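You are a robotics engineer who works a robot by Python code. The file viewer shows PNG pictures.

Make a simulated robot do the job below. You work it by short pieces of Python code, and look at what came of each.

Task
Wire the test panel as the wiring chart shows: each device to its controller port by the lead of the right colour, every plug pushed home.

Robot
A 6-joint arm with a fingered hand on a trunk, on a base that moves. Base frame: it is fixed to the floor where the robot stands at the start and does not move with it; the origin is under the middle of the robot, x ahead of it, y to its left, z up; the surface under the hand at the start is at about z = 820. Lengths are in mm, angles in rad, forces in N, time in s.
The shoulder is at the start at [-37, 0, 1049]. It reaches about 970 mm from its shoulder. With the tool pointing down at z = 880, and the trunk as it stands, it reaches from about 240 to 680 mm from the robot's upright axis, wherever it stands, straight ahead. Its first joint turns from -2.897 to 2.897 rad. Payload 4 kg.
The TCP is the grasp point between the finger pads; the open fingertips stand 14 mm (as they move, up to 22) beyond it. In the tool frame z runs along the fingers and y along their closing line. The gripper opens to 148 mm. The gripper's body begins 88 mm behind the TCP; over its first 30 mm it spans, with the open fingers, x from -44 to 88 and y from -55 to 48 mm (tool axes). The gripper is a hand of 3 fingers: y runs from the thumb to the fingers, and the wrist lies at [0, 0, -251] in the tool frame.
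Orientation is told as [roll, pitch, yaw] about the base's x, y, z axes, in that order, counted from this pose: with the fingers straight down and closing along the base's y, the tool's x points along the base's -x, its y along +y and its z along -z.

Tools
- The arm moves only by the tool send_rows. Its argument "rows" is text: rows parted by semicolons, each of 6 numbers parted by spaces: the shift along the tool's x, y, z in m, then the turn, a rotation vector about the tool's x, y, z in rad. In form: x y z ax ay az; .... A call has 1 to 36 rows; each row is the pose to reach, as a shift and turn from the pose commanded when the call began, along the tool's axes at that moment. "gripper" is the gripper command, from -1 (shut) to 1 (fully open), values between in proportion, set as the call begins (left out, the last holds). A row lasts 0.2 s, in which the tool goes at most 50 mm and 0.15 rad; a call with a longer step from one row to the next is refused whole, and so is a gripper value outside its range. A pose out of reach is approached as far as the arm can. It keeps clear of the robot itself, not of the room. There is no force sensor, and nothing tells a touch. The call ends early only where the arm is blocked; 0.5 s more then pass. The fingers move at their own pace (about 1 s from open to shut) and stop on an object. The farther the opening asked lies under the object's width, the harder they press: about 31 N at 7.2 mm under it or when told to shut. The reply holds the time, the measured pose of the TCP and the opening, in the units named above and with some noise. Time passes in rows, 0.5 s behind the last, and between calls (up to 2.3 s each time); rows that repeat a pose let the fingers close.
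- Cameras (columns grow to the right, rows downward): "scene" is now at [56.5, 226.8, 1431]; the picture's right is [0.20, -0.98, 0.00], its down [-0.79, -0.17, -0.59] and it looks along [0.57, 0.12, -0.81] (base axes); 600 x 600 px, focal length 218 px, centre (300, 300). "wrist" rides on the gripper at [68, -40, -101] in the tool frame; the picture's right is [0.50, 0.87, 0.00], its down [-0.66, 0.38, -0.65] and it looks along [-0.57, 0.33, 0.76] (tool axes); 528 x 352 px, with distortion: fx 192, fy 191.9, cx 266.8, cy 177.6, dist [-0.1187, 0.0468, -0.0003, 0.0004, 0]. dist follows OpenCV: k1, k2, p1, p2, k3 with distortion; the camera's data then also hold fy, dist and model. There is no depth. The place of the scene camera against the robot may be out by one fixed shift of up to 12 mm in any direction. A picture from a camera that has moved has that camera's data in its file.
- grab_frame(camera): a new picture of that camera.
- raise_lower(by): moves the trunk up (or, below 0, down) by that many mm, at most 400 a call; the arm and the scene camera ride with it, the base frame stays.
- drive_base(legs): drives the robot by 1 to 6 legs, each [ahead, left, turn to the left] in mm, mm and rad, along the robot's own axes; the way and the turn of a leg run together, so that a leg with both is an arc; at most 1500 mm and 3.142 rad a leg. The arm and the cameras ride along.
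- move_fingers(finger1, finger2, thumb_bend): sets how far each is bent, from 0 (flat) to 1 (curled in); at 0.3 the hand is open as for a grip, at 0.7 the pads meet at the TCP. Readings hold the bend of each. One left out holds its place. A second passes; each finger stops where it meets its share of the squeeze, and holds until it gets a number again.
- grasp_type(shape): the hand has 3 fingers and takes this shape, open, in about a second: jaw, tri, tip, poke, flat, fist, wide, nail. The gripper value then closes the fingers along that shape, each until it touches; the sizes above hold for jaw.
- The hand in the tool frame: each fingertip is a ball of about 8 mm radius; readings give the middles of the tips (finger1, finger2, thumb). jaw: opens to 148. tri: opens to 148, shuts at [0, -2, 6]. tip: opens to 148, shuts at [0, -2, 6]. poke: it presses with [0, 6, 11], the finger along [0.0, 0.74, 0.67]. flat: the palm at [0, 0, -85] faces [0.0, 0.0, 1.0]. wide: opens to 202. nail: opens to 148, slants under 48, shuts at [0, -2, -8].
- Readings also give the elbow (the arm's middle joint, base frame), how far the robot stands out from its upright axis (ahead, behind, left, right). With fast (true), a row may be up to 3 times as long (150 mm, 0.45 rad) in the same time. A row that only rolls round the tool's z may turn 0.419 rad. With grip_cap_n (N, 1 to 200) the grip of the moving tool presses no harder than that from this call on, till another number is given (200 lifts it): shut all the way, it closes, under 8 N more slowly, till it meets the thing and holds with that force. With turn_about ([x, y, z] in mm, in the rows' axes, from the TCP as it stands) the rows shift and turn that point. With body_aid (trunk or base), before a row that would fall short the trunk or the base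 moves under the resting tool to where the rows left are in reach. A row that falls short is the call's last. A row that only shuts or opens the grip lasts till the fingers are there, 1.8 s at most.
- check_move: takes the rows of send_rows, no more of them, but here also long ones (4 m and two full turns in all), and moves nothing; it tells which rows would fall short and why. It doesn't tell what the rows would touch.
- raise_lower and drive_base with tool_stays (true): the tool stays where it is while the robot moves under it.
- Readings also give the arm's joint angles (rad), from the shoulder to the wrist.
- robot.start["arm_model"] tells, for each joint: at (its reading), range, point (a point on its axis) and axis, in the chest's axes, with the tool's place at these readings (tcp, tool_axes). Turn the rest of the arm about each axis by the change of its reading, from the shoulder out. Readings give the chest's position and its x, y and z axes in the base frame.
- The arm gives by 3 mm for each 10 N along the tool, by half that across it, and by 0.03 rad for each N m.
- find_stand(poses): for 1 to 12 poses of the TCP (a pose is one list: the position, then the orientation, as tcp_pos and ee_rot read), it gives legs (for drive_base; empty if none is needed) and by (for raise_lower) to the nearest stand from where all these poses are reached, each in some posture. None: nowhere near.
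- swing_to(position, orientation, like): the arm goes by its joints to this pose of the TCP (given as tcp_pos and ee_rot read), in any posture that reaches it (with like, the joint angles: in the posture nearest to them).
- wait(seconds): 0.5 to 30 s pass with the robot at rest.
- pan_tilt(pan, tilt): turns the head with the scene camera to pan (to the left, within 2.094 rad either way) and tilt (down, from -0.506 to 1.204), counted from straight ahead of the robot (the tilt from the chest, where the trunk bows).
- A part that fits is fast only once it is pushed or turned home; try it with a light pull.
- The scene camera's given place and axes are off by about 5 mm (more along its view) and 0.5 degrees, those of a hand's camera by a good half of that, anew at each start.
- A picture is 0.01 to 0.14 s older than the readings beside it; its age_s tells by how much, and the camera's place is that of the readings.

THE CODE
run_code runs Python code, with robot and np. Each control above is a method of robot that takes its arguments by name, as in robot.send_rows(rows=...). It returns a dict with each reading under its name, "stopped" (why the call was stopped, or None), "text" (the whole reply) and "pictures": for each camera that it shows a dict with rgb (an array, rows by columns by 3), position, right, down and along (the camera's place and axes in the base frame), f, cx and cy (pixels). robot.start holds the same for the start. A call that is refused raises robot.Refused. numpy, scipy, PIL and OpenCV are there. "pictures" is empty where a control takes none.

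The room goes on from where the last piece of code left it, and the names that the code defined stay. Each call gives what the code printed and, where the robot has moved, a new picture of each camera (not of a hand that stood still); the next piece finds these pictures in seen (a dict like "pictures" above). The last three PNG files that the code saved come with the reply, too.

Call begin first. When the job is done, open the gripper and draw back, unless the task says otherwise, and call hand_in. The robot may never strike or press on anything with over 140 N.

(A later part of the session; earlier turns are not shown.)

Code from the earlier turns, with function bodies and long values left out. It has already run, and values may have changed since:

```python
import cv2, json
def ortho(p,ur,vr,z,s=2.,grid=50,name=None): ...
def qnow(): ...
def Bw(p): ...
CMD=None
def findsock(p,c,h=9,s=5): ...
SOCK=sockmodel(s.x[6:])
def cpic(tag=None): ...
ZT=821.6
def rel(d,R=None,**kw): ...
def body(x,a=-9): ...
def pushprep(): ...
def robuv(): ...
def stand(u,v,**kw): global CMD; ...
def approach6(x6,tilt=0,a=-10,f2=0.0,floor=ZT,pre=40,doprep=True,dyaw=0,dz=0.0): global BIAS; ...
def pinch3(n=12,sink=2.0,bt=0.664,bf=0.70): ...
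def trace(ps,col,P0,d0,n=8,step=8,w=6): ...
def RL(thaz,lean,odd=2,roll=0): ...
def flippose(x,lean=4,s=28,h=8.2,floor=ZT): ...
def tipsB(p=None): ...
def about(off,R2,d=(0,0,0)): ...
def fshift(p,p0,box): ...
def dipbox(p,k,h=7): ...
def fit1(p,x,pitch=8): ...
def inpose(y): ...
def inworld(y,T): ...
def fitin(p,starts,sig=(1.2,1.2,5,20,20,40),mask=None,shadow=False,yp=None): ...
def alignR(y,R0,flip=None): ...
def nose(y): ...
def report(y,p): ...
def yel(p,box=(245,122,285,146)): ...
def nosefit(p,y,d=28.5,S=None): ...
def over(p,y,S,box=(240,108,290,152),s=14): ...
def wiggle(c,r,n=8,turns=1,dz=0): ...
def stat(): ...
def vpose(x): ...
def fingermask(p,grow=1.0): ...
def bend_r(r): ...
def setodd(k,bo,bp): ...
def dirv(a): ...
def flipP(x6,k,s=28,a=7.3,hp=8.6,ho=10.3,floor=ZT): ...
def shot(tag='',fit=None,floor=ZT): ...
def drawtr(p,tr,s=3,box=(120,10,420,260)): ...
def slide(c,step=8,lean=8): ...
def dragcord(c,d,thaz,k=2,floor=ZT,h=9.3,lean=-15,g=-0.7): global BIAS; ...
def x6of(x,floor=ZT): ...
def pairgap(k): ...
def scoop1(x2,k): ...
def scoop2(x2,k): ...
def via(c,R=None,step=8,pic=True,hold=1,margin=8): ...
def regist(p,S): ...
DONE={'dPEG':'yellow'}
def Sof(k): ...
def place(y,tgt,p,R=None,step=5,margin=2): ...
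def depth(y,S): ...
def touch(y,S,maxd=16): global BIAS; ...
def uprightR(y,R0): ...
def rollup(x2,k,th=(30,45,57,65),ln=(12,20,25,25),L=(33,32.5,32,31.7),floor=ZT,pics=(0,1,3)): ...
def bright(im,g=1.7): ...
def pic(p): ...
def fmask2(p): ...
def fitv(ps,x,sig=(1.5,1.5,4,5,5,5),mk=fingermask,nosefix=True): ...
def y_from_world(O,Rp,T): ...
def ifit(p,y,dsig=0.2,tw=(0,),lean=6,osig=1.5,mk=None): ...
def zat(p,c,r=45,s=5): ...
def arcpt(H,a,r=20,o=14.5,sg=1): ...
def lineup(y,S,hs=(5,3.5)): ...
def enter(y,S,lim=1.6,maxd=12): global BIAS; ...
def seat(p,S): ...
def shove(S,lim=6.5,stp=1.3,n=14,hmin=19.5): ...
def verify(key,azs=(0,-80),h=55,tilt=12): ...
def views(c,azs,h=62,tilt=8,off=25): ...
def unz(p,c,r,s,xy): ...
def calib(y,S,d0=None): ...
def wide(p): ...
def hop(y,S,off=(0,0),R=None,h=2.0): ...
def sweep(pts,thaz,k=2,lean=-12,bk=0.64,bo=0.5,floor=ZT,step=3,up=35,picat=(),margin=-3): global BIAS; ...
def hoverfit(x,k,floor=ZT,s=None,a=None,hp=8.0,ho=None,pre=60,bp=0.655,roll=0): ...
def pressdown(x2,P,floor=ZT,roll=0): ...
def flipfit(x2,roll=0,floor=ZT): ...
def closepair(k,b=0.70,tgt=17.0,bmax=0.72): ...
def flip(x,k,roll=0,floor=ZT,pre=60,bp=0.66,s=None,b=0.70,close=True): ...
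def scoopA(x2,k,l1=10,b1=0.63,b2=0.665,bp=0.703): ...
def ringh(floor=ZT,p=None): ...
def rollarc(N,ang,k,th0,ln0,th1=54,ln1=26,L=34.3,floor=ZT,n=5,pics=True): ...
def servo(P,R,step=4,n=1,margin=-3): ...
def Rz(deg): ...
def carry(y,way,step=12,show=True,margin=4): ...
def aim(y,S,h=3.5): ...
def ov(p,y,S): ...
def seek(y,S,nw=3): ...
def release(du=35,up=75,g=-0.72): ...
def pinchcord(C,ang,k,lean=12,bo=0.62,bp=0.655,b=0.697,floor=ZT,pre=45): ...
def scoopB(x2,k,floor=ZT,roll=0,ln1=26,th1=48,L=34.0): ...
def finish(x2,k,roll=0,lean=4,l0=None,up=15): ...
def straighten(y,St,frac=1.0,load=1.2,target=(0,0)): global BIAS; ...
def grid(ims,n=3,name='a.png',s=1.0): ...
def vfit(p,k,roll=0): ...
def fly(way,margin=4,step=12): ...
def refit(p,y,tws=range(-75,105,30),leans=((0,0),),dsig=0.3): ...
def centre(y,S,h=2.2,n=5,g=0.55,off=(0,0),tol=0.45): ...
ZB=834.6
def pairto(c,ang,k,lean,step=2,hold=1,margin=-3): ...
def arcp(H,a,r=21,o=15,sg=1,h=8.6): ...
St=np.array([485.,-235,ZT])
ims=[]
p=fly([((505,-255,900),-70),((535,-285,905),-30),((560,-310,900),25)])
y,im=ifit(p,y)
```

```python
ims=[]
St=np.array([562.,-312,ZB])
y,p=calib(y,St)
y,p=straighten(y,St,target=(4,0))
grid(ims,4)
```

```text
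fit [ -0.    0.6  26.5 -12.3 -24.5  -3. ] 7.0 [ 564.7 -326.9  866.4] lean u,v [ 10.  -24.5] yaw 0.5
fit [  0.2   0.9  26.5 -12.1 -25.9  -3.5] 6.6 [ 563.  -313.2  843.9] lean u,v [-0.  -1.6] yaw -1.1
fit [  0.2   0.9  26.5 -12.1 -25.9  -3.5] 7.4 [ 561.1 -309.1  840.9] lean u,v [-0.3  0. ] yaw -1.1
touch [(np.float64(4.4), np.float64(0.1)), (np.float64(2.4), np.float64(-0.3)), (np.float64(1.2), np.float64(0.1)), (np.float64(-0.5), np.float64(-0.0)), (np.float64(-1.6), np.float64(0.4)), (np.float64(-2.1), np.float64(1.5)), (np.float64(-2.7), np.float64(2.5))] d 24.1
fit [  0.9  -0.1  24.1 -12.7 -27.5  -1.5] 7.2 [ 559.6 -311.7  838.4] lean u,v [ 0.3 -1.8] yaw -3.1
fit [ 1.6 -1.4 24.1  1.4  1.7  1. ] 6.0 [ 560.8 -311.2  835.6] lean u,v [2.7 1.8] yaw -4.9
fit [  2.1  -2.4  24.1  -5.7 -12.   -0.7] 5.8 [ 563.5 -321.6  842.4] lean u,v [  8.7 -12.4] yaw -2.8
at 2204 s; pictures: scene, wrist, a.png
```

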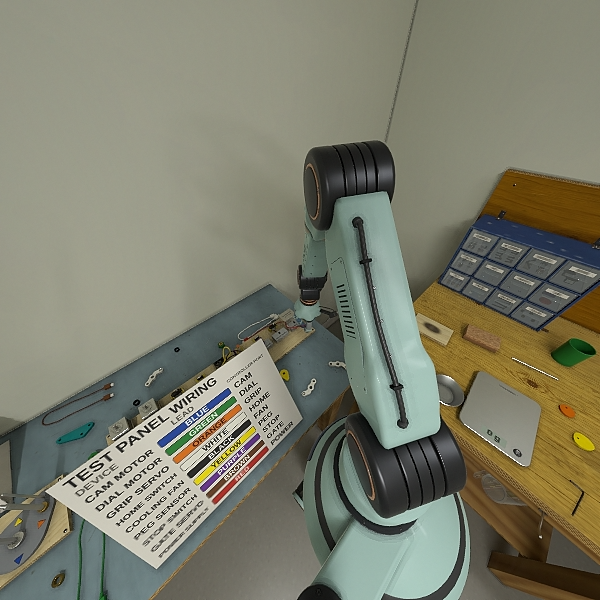

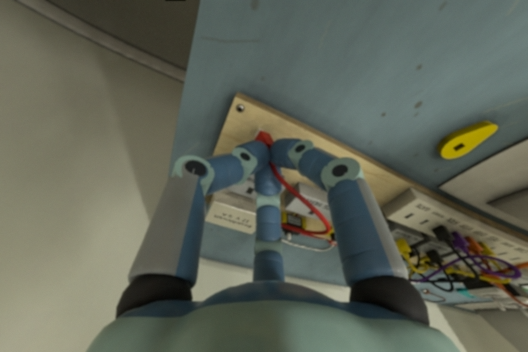

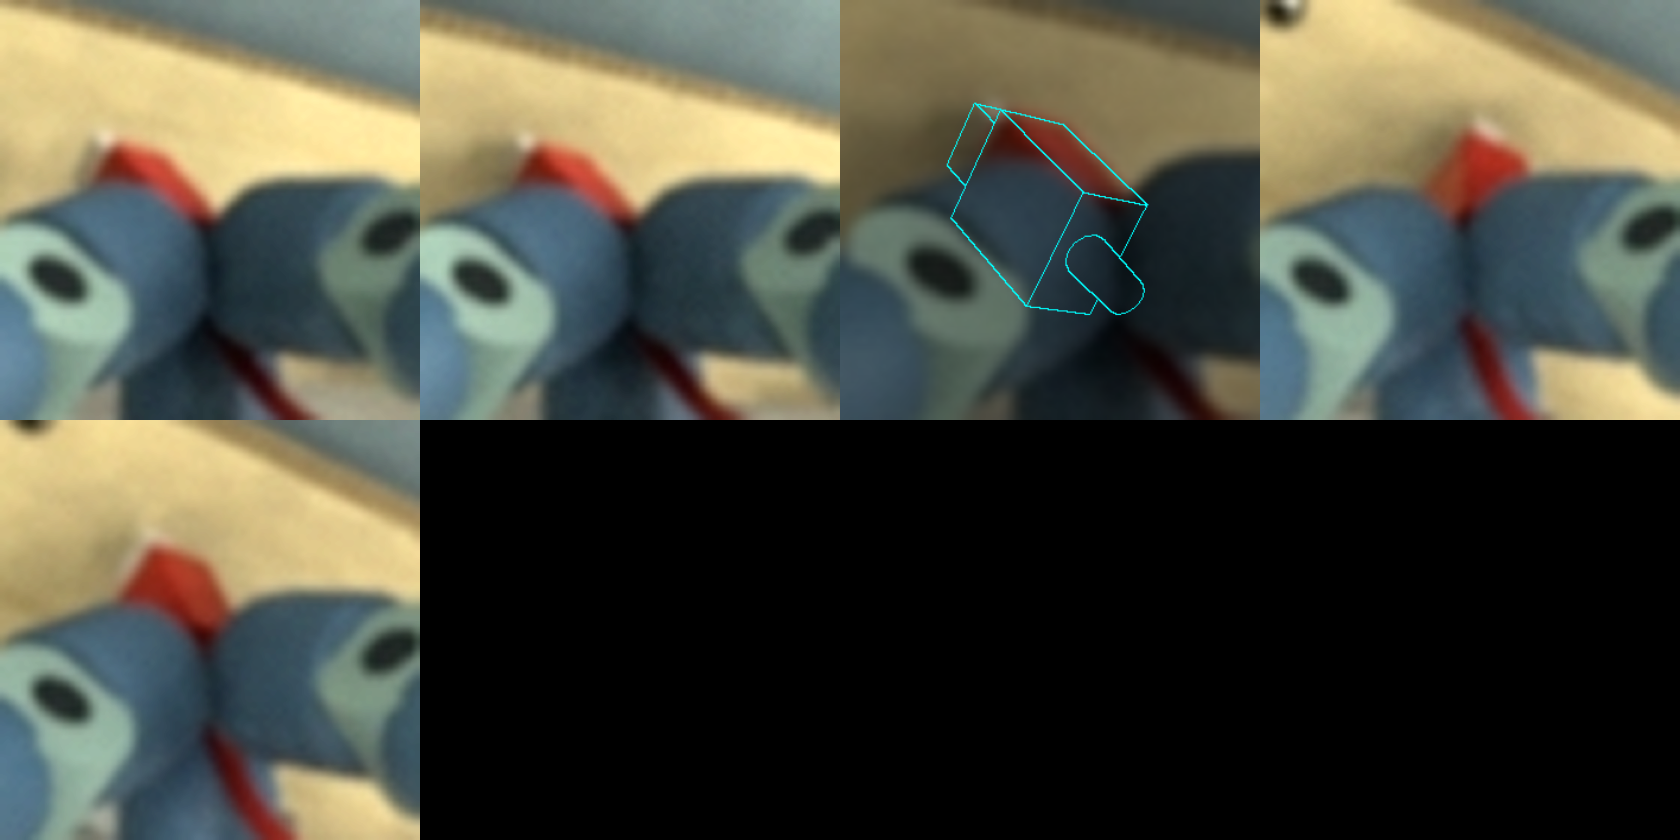

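```python
ims=[]
y,p=calib(y,St)
y,p=straighten(y,St,target=(9,8))
y=refit(p,y,tws=(-10,0,10),dsig=1.5)
grid(ims,4)
```

```text
fit [  2.1  -2.4  24.1  -5.7 -12.   -0.7] 6.4 [ 563.5 -321.6  842.4] lean u,v [  8.7 -12.4] yaw -2.8
fit [  2.6  -2.1  24.1  -6.6 -12.   -2.3] 7.5 [ 563.  -309.8  844.7] lean u,v [1.  0.1] yaw -2.2
fit [  2.6  -2.   24.1  -6.2 -12.4  -2.1] 7.2 [ 562.7 -313.7  841.9] lean u,v [-0.1 -0.3] yaw -2.3
touch [(np.float64(5.2), np.float64(-0.0)), (np.float64(3.1), np.float64(-0.5)), (np.float64(2.7), np.float64(0.7)), (np.float64(2.1), np.float64(1.7)), (np.float64(1.1), np.float64(2.3))] d 25.5
fit [  1.9  -1.4  25.5  -6.  -14.2  -0.7] 6.7 [ 561.  -313.6  838.3] lean u,v [-0.4 -2.1] yaw -3.5
fit [ 2.6 -2.1 25.5  6.2  6.8  2. ] 6.3 [ 563.1 -314.6  835.6] lean u,v [ 2.7 -1.2] yaw -5.4
fit [ 2.2 -1.9 25.5  2.3 -2.8  2.4] 5.4 [ 565.3 -319.5  841.6] lean u,v [  5.9 -11. ] yaw -5.7
(np.float64(5.4), [1.0, -0.9, 26.6, 4.2, -4.2, 1.6])
(np.float64(5.4), [1.1, -0.9, 26.4, 4.2, -4.2, 1.4])
(np.float64(5.4), [1.1, -0.9, 26.5, 4.0, -4.1, 1.3])
(array([ 565.5, -319.6,  840.6]), 'lean u,v', array([  3.9, -12.3]), 'yaw', np.float64(-5.2))
at 2215 s; pictures: scene, wrist, a.png
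```

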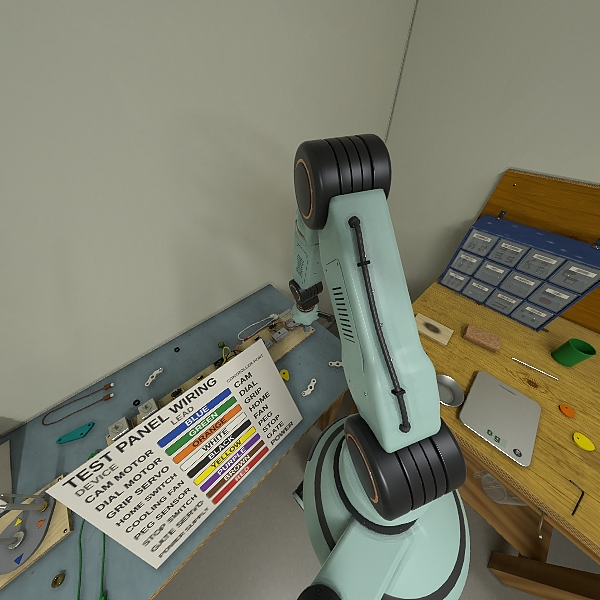

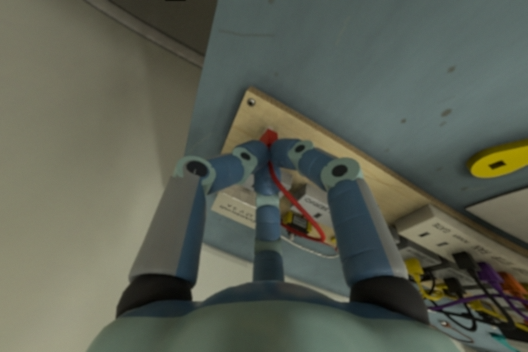

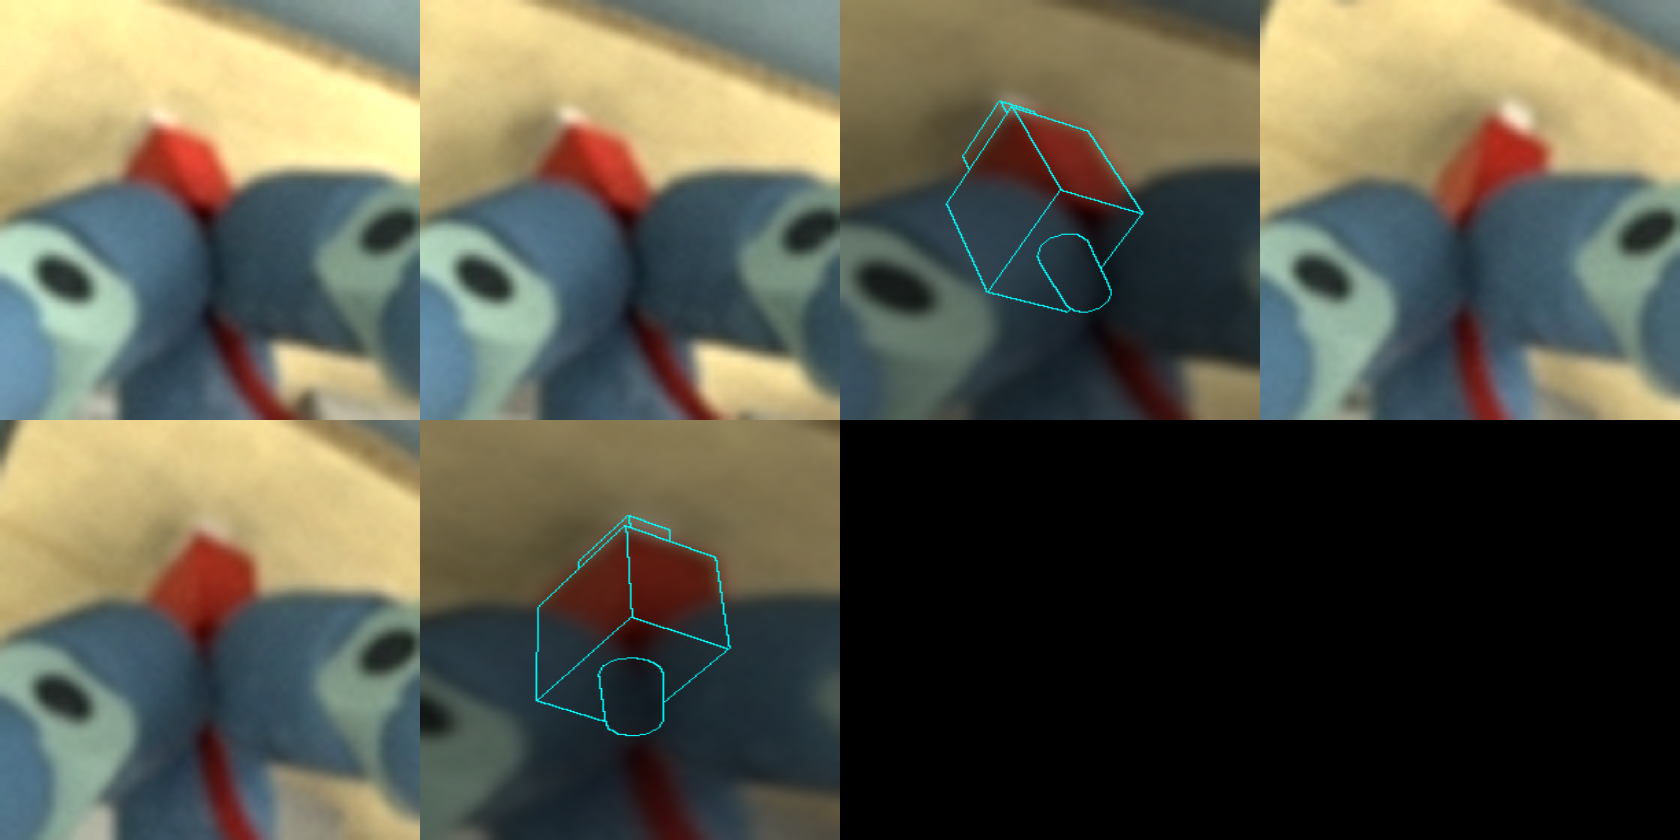

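```python
ims=[]
S=Sof('dPOWER'); print(S)
rel([0,0,26],step=8,show=False); p=cpic()
St=S+[0,-14,0]
p=place(y,St+[0,0,14],p); y,im=ifit(p,y); wide(p)
p=place(y,St+[0,0,6],p); y,im=ifit(p,y); y=touch(y,St); p=cpic(); y,im=ifit(p,y); ims.append(cv2.resize(im[:,:im.shape[1]//2],(420,420)))
p=place(y,S+[0,0,6],p); o,p=aim(y,S); ov(p,y,S+o)
grid(ims,3)
```

```text
[ 620.7 -303.7  852.6]
fit [ 2.  -1.8 26.6  1.2 -3.3  1.7] 10.6 [ 623.5 -318.4  866. ] lean u,v [3.2 1. ] yaw -0.4
fit [ 2.7 -2.3 26.7 -0.4 -1.  -0.3] 9.0 [ 620.9 -316.6  859.2] lean u,v [1.8 2.4] yaw 2.1
touch [(np.float64(4.9), np.float64(0.3)), (np.float64(2.9), np.float64(-0.1)), (np.float64(1.4), np.float64(-0.0)), (np.float64(0.7), np.float64(0.9)), (np.float64(0.3), np.float64(2.1)), (np.float64(-0.6), np.float64(2.7))] d 26.3
fit [ 3.2 -2.9 26.3 -2.1 -0.6 -0.6] 9.3 [ 620.8 -316.4  856.6] lean u,v [3.6 2.8] yaw 2.3
aim resid [-0.3 -0.3  0. ] o [0. 0. 0.] 0
at 2227 s; pictures: scene, wrist, a.png
```

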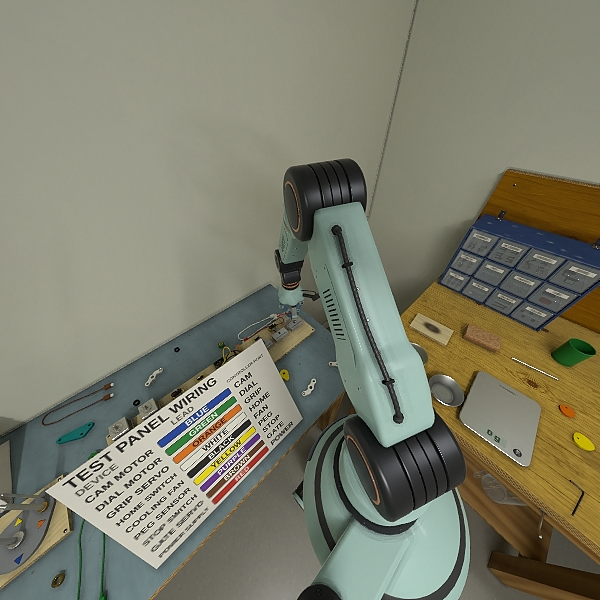

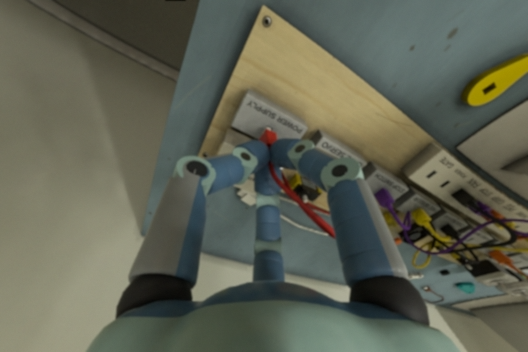

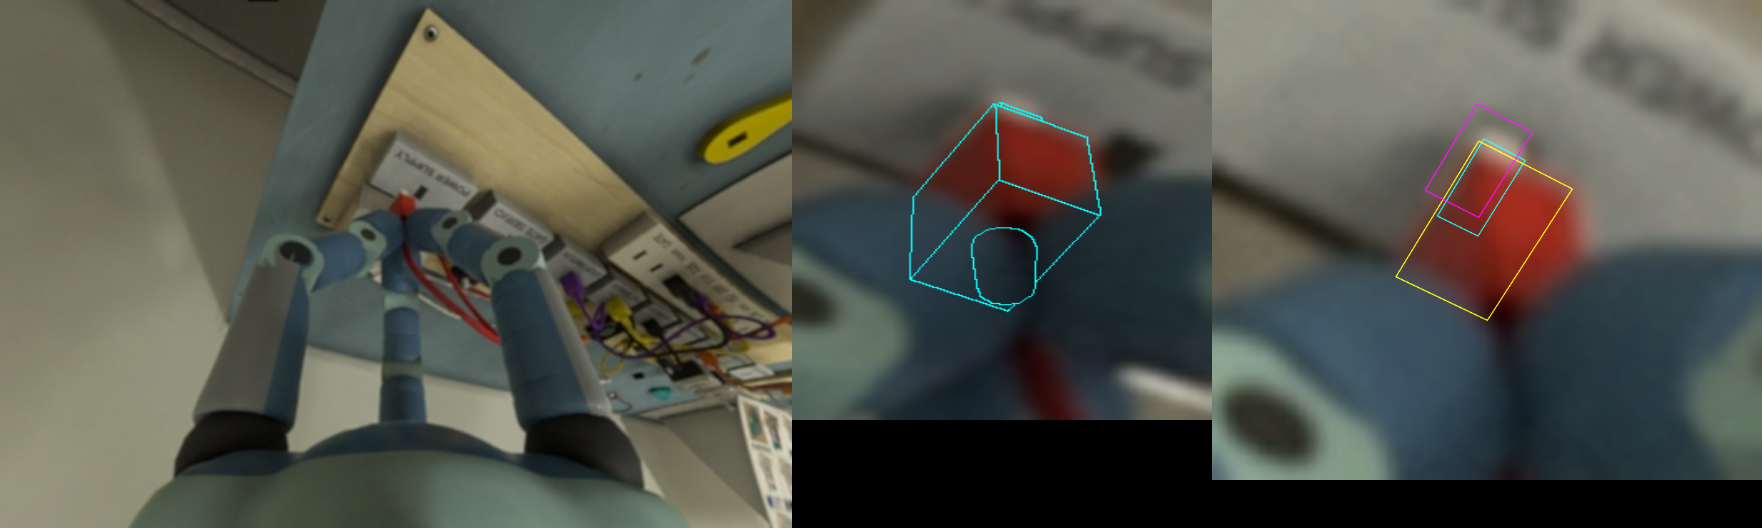

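```python
ims=[]
p=place(y,S+[6,-13,9],p,CMD[1])
r=findsock(p,S,h=9); print(r[0]-S if r is not None else None)
y0=np.array([0.7,-0.6,26.3,4,-4,1.])
y1,im=ifit(p,y0,osig=0.5,lean=10); ims.append(cv2.resize(im[:,:im.shape[1]//2],(420,420))); pic(p)
ims.append(bright(ortho(p,(595,645),(-330,-280),852.6,s=10,grid=10),1.2))
grid(ims,3)
```

```text
None
fit [ 1.1 -1.  26.4  2.2 -5.3  0.3] 10.5 [ 626.3 -318.3  862.3] lean u,v [-4.4 -4.8] yaw -0.7
at 2229 s; pictures: scene, wrist, a.png
```

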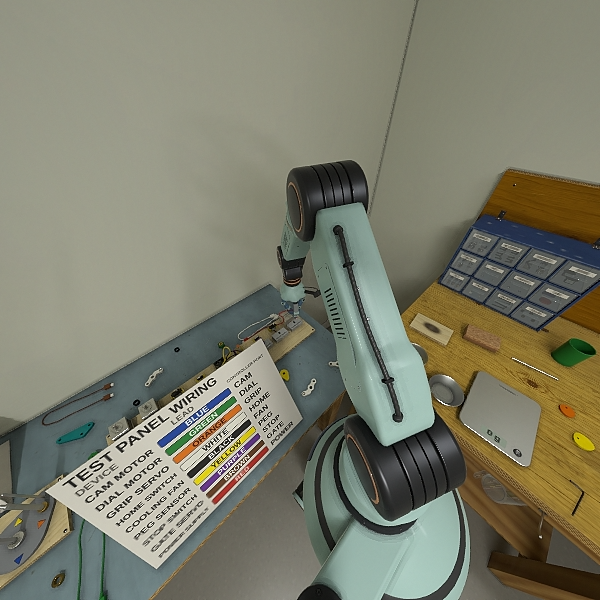

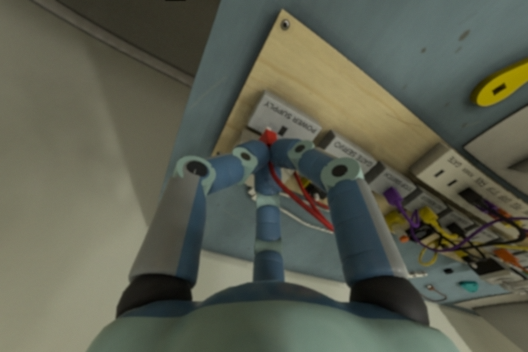

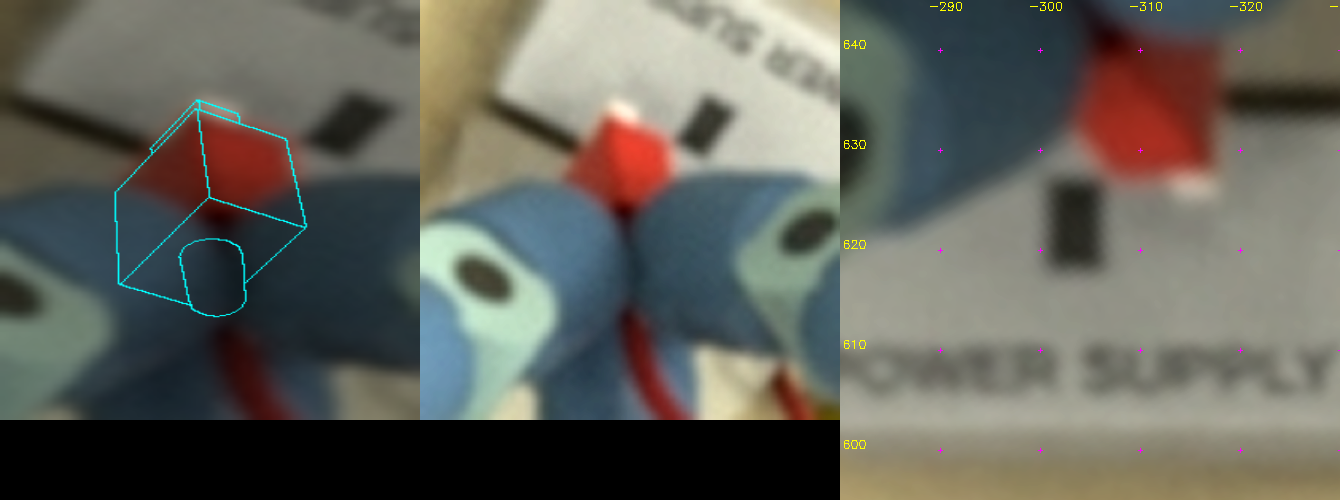

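```python
ims=[]
o=np.array([2.0,0.1,0]); y=np.array([0.8,-0.7,26.4,4.5,-4.0,0.5])
ov(p,y,S+o)
p=place(y,S+o+[0,0,6],p); ov(p,y,S+o)
p=centre(y,S+o,h=3); ov(p,y,S+o)
grid(ims,3)
```

```text
centre [-0.2  1.2  5.2]; centre [-0.4 -0.7  3.9]; centre [ 0.3 -0.5  3.6]; centre [ 0.3 -0.6  3.7]; centre [0.2 0.5 2.5];
at 2234 s; pictures: scene, wrist, a.png
```

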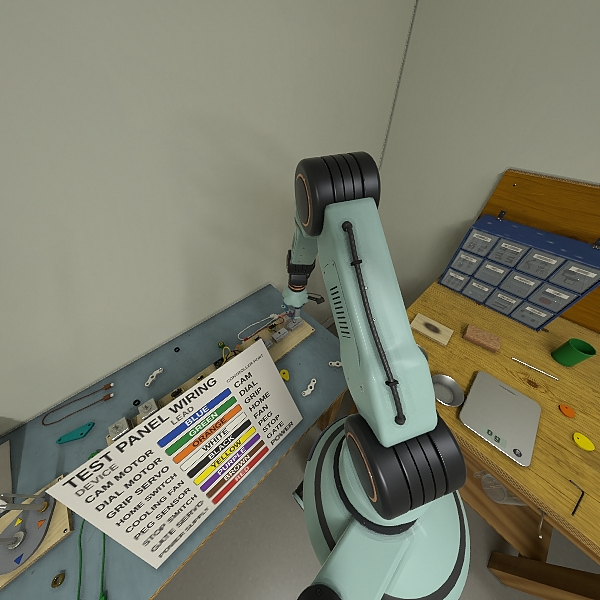

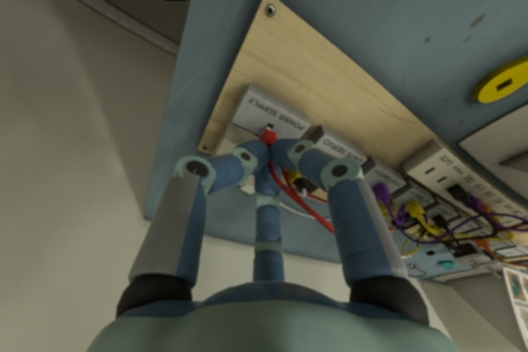

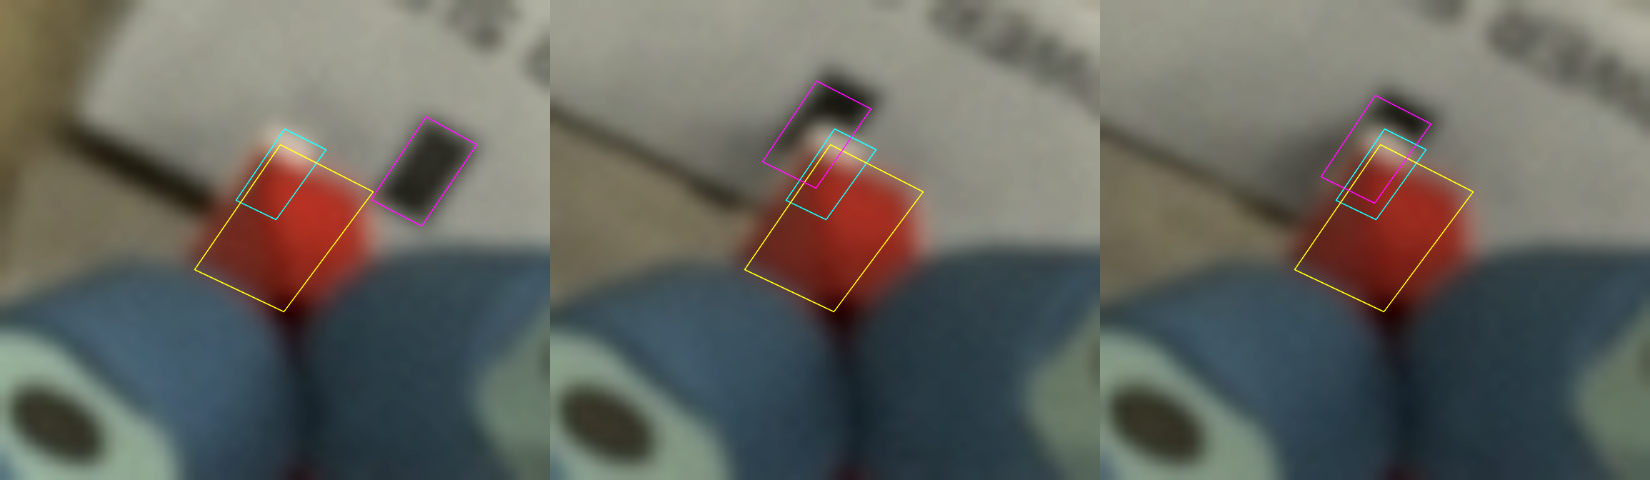

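```python
ims=[]
o=o+[-0.3,0.7,0]
p=centre(y,S+o,h=2.5,n=3,tol=0.5); ov(p,y,S+o)
n,er,p=seek(y,S+o); ov(p,y,S+o); print(np.round(n,1),np.round(er,1))
grid(ims,3)
```

```text
centre [ 0.5 -0.2  2.5]; 
enter [(2.4, 1.4), (1.0, 1.5), (-0.2, 1.8)] xy [-0.2 -1. ]
wig [-0.5 -1.  -0.6] [-1.1 -0.9  2.2]
wig [ 0.9  0.6 -0.6] [0.2 0.6 3. ]
wig [-0.7 -0.4 -2. ] [-1.4 -0.4  1.6]
[-0.7 -0.4 -2. ] [-1.4 -0.4  1.6]
at 2241 s; pictures: scene, wrist, a.png
```

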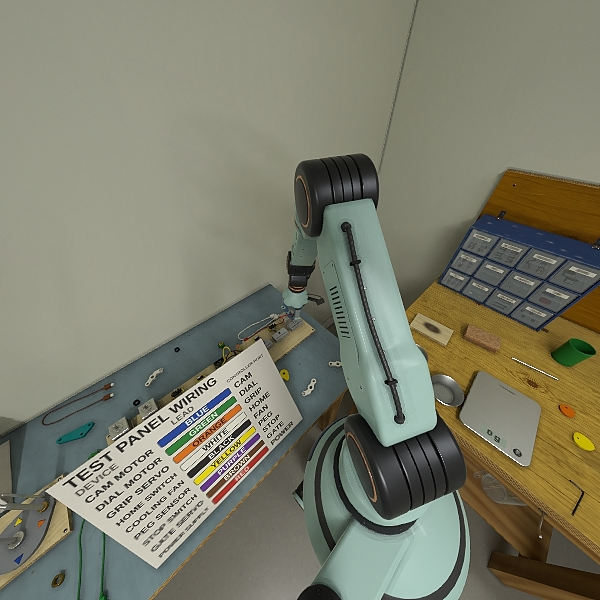

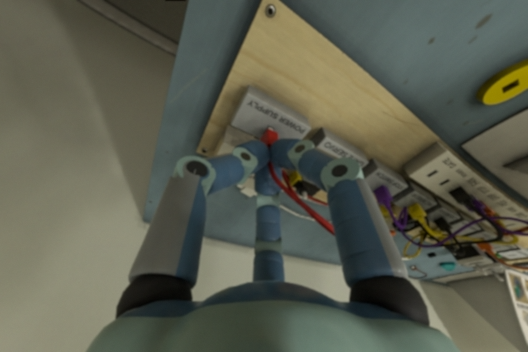

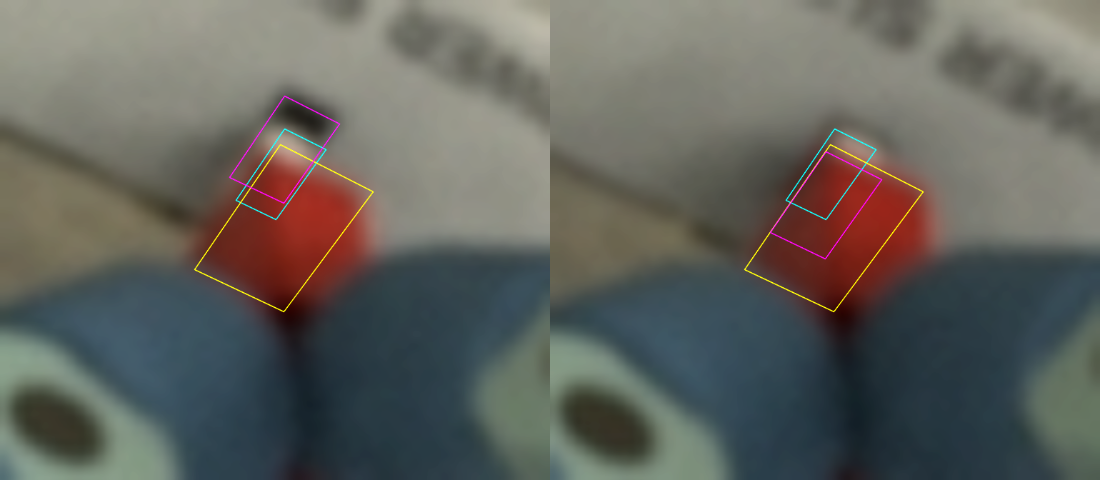

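```python
ims=[]
rel(Bw([0.6,1.0,0]),hold=1,show=False)
h,er,p=shove(S,n=6,lim=4.2); ov(p,y,S+o); print(depth(y,S+o)[0])
grid(ims,3)
```

```text
shove [(32.2, 2.5), (31.6, 3.2), (31.7, 4.6)] er [1.2 0.7 4.6]
[ 2.5  1.6 -2.9]
at 2243 s; pictures: scene, wrist, a.png
```

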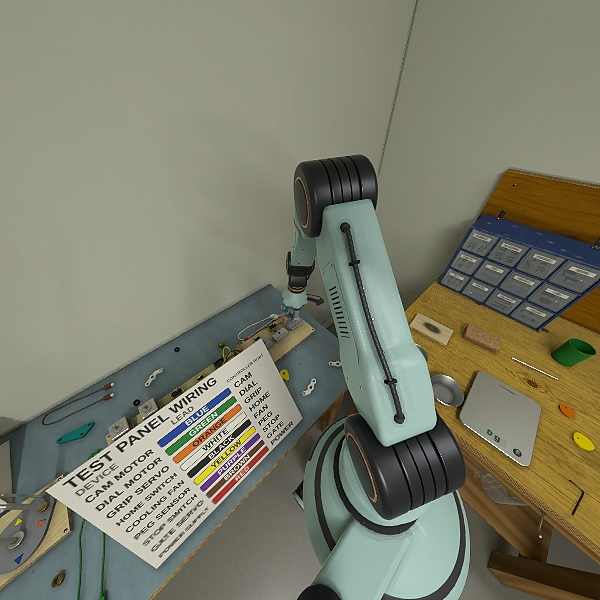

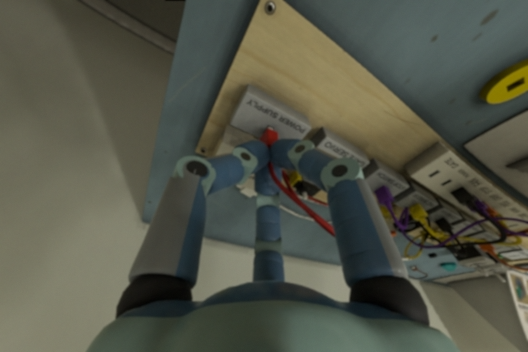

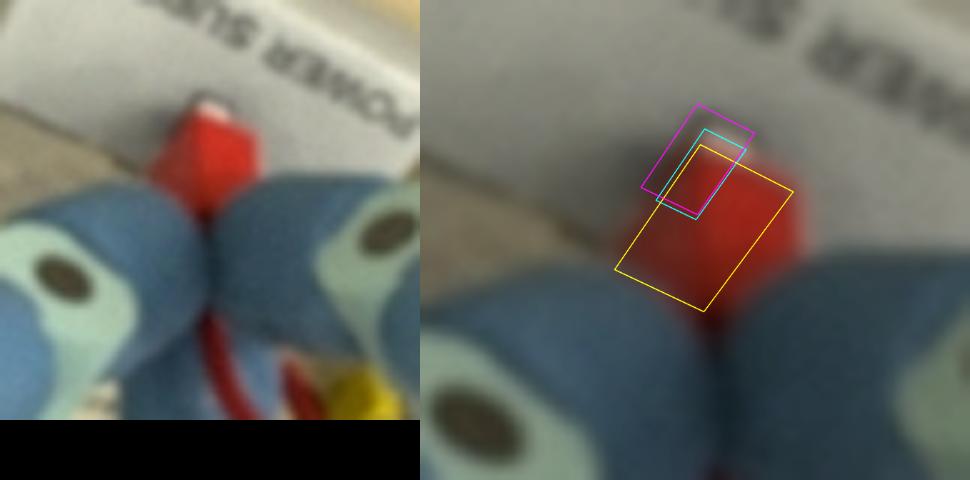

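```python
ims=[]
rel(Bw([-0.8,-0.3,0]),hold=1,show=False)
h,er,p=shove(S,n=3,lim=6.2,stp=1.0); ov(p,y,S+o); pic(p); print(depth(y,S+o)[0])
grid(ims,3)
```

```text
shove [(30.9, 4.7), (30.0, 4.9), (29.4, 5.3)] er [-0.1  0.5  5.3]
[ 0.4  1.1 -5.2]
at 2245 s; pictures: scene, wrist, a.png
```

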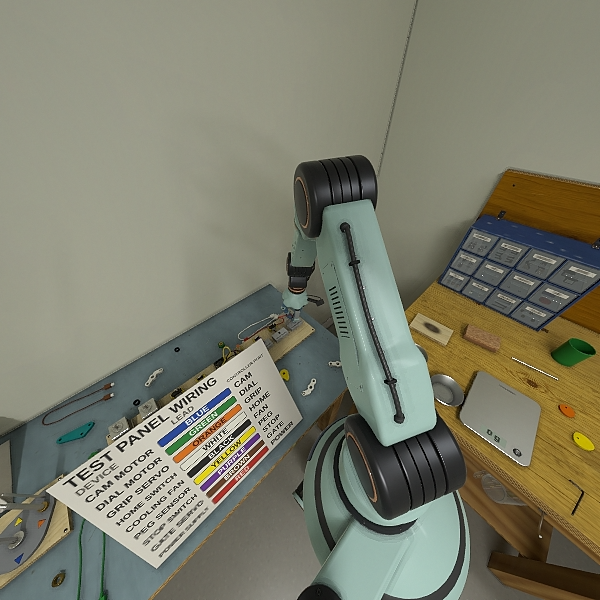

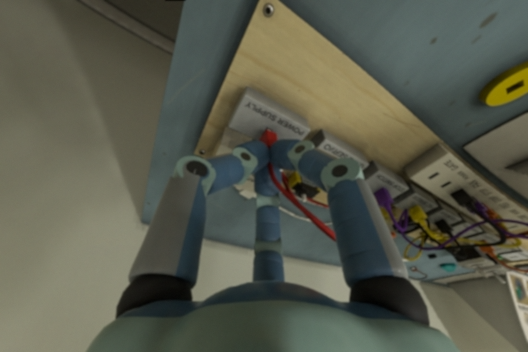

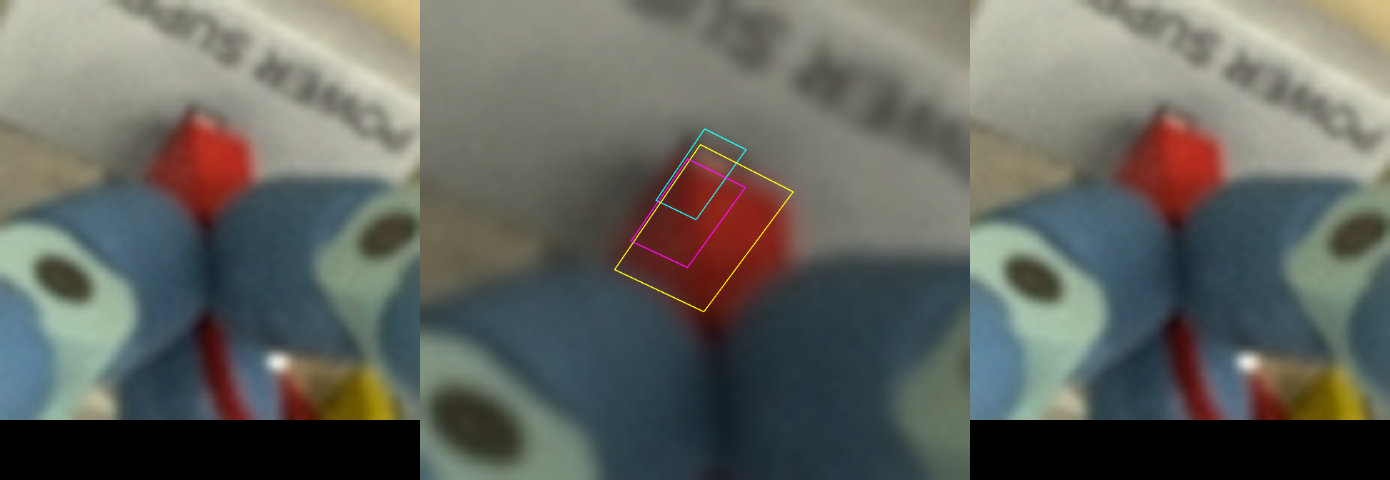

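```python
ims=[]
rel([0,0,5.3],step=2,hold=1,show=False); n,er,p=depth(y,S+o); print(np.round(n,1),np.round(er,1)); pic(p)
rel([0,0,3],step=2,hold=2,show=False); n,er,p=depth(y,S+o); print(np.round(n,1),np.round(er,1)); pic(p)
rel([0,0,3],step=2,hold=2,show=False); n,er,p=depth(y,S+o); print(np.round(n,1),np.round(er,1)); pic(p)
grid(ims,3)
```

```text
[-1.   0.4 -2.9] [-1.4 -0.3  2.3]
[-0.1  0.5 -1.3] [-0.5 -0.2  0.9]
[0.2 0.9 1.3] [-0.2  0.2  0.4]
at 2248 s; pictures: scene, wrist, a.png
```

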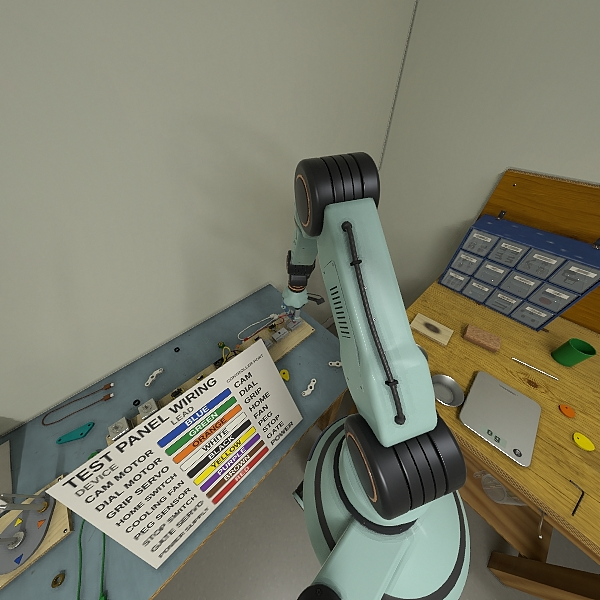

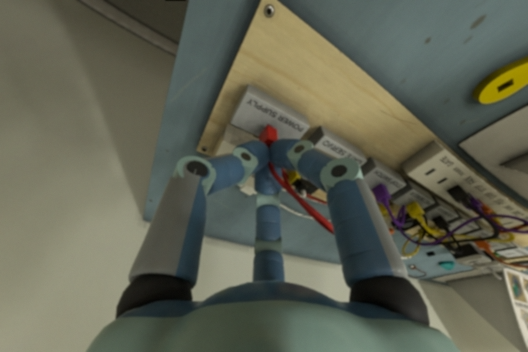

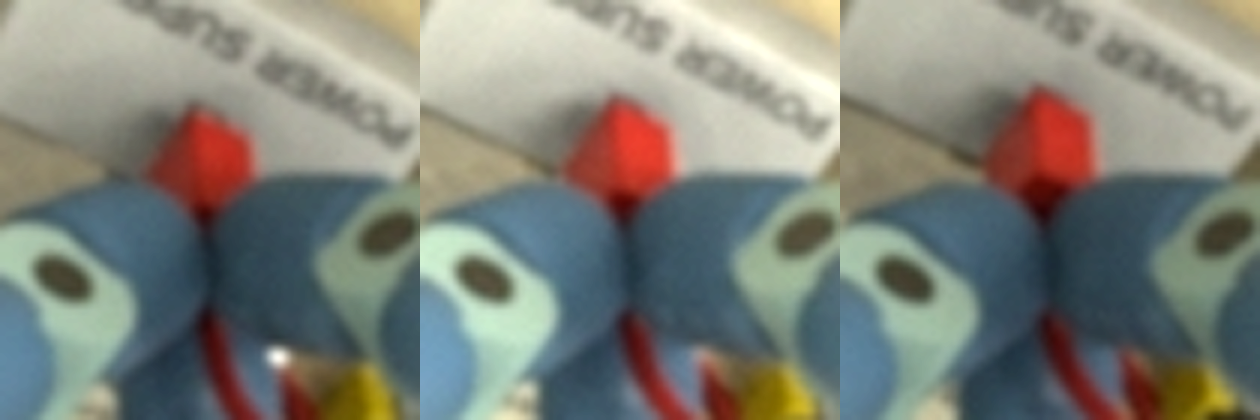

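```python
ims=[]
x,e,im=fitv([p],[*(S+o)[:2],S[2]+3,0,0,0],sig=(.7,.7,5,3,3,3),mk=fmask2); print(np.round(x-[*(S+o),0,0,0],1),e); ims.append(cv2.resize(im[0][:,:im[0].shape[1]//2],(420,420)))
print('ring',np.round(tipsB(p).mean(0)-S-o,1))
rel(Bw([-0.8,0,-3]),step=1.5,hold=1,show=False)
h,er,p=shove(S,n=14); x,im=seat(p,S+o); pic(p); ims.append(cv2.resize(im[:,:im.shape[1]//2],(420,420)))
grid(ims,4)
```

```text
[-0.1  0.1  4.9 -0.2 -1.   0.4] 6.693654561137352
ring [ 1.2  1.5 35.4]
shove [(34.3, 3.2), (33.9, 4.0), (33.7, 5.1), (31.7, 4.4), (30.1, 4.1), (29.5, 4.9), (29.1, 5.8), (28.6, 6.6)] er [-1.4 -1.6  6.6]
shoulder h -1.8 off [ 0.2 -0.3] ang [ 1.6  0.9 -0.6] e 6.1 ring h 28.7
at 2256 s; pictures: scene, wrist, a.png
```

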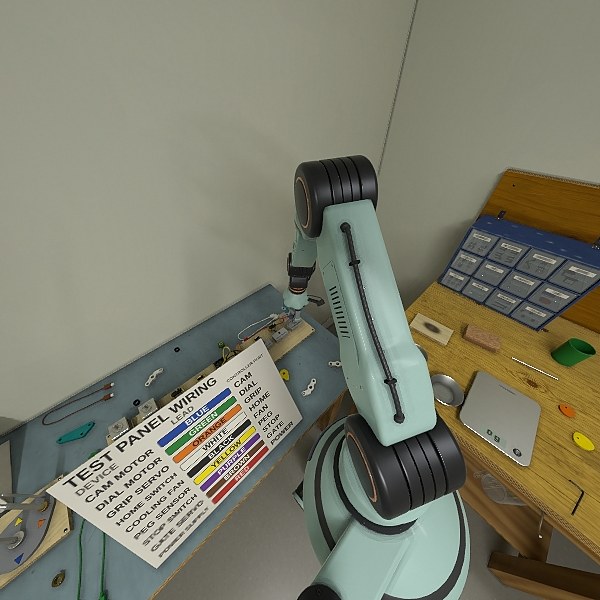

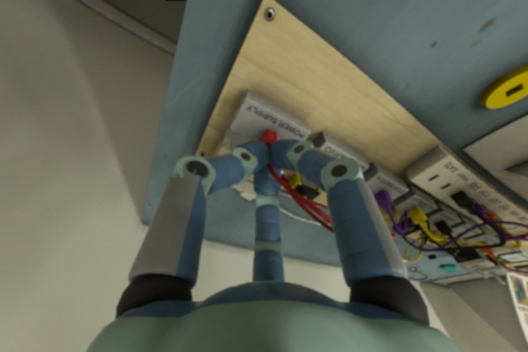

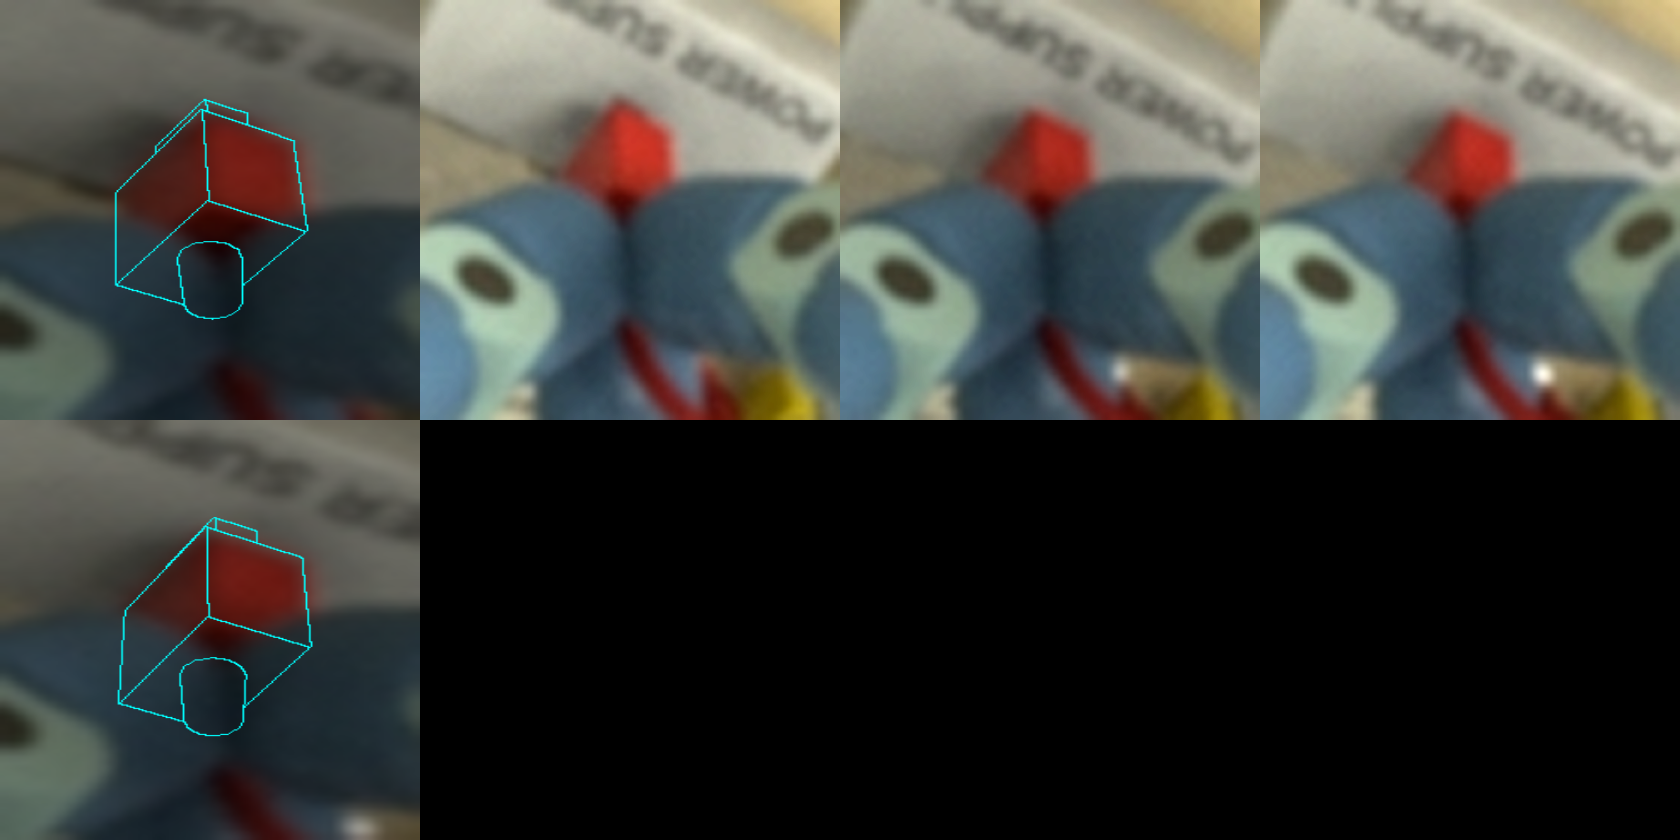

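```python
ims=[]
DONE['dPOWER']='red'; SOCK['dPOWER']=np.array([*(S+o)[:2],*np.array(SOCK['dPOWER'])[2:]])
release(du=-25,up=70)
ps,z=verify('dPOWER',azs=(-20,-90),h=62); ims+=z
grid(ims,2)
```

```text
dPOWER shoulder h 2.8 [-2.4  1. ] [-1.3 -2.6  2.3] e 10.0
at 2266 s; pictures: scene, wrist, a.png
```

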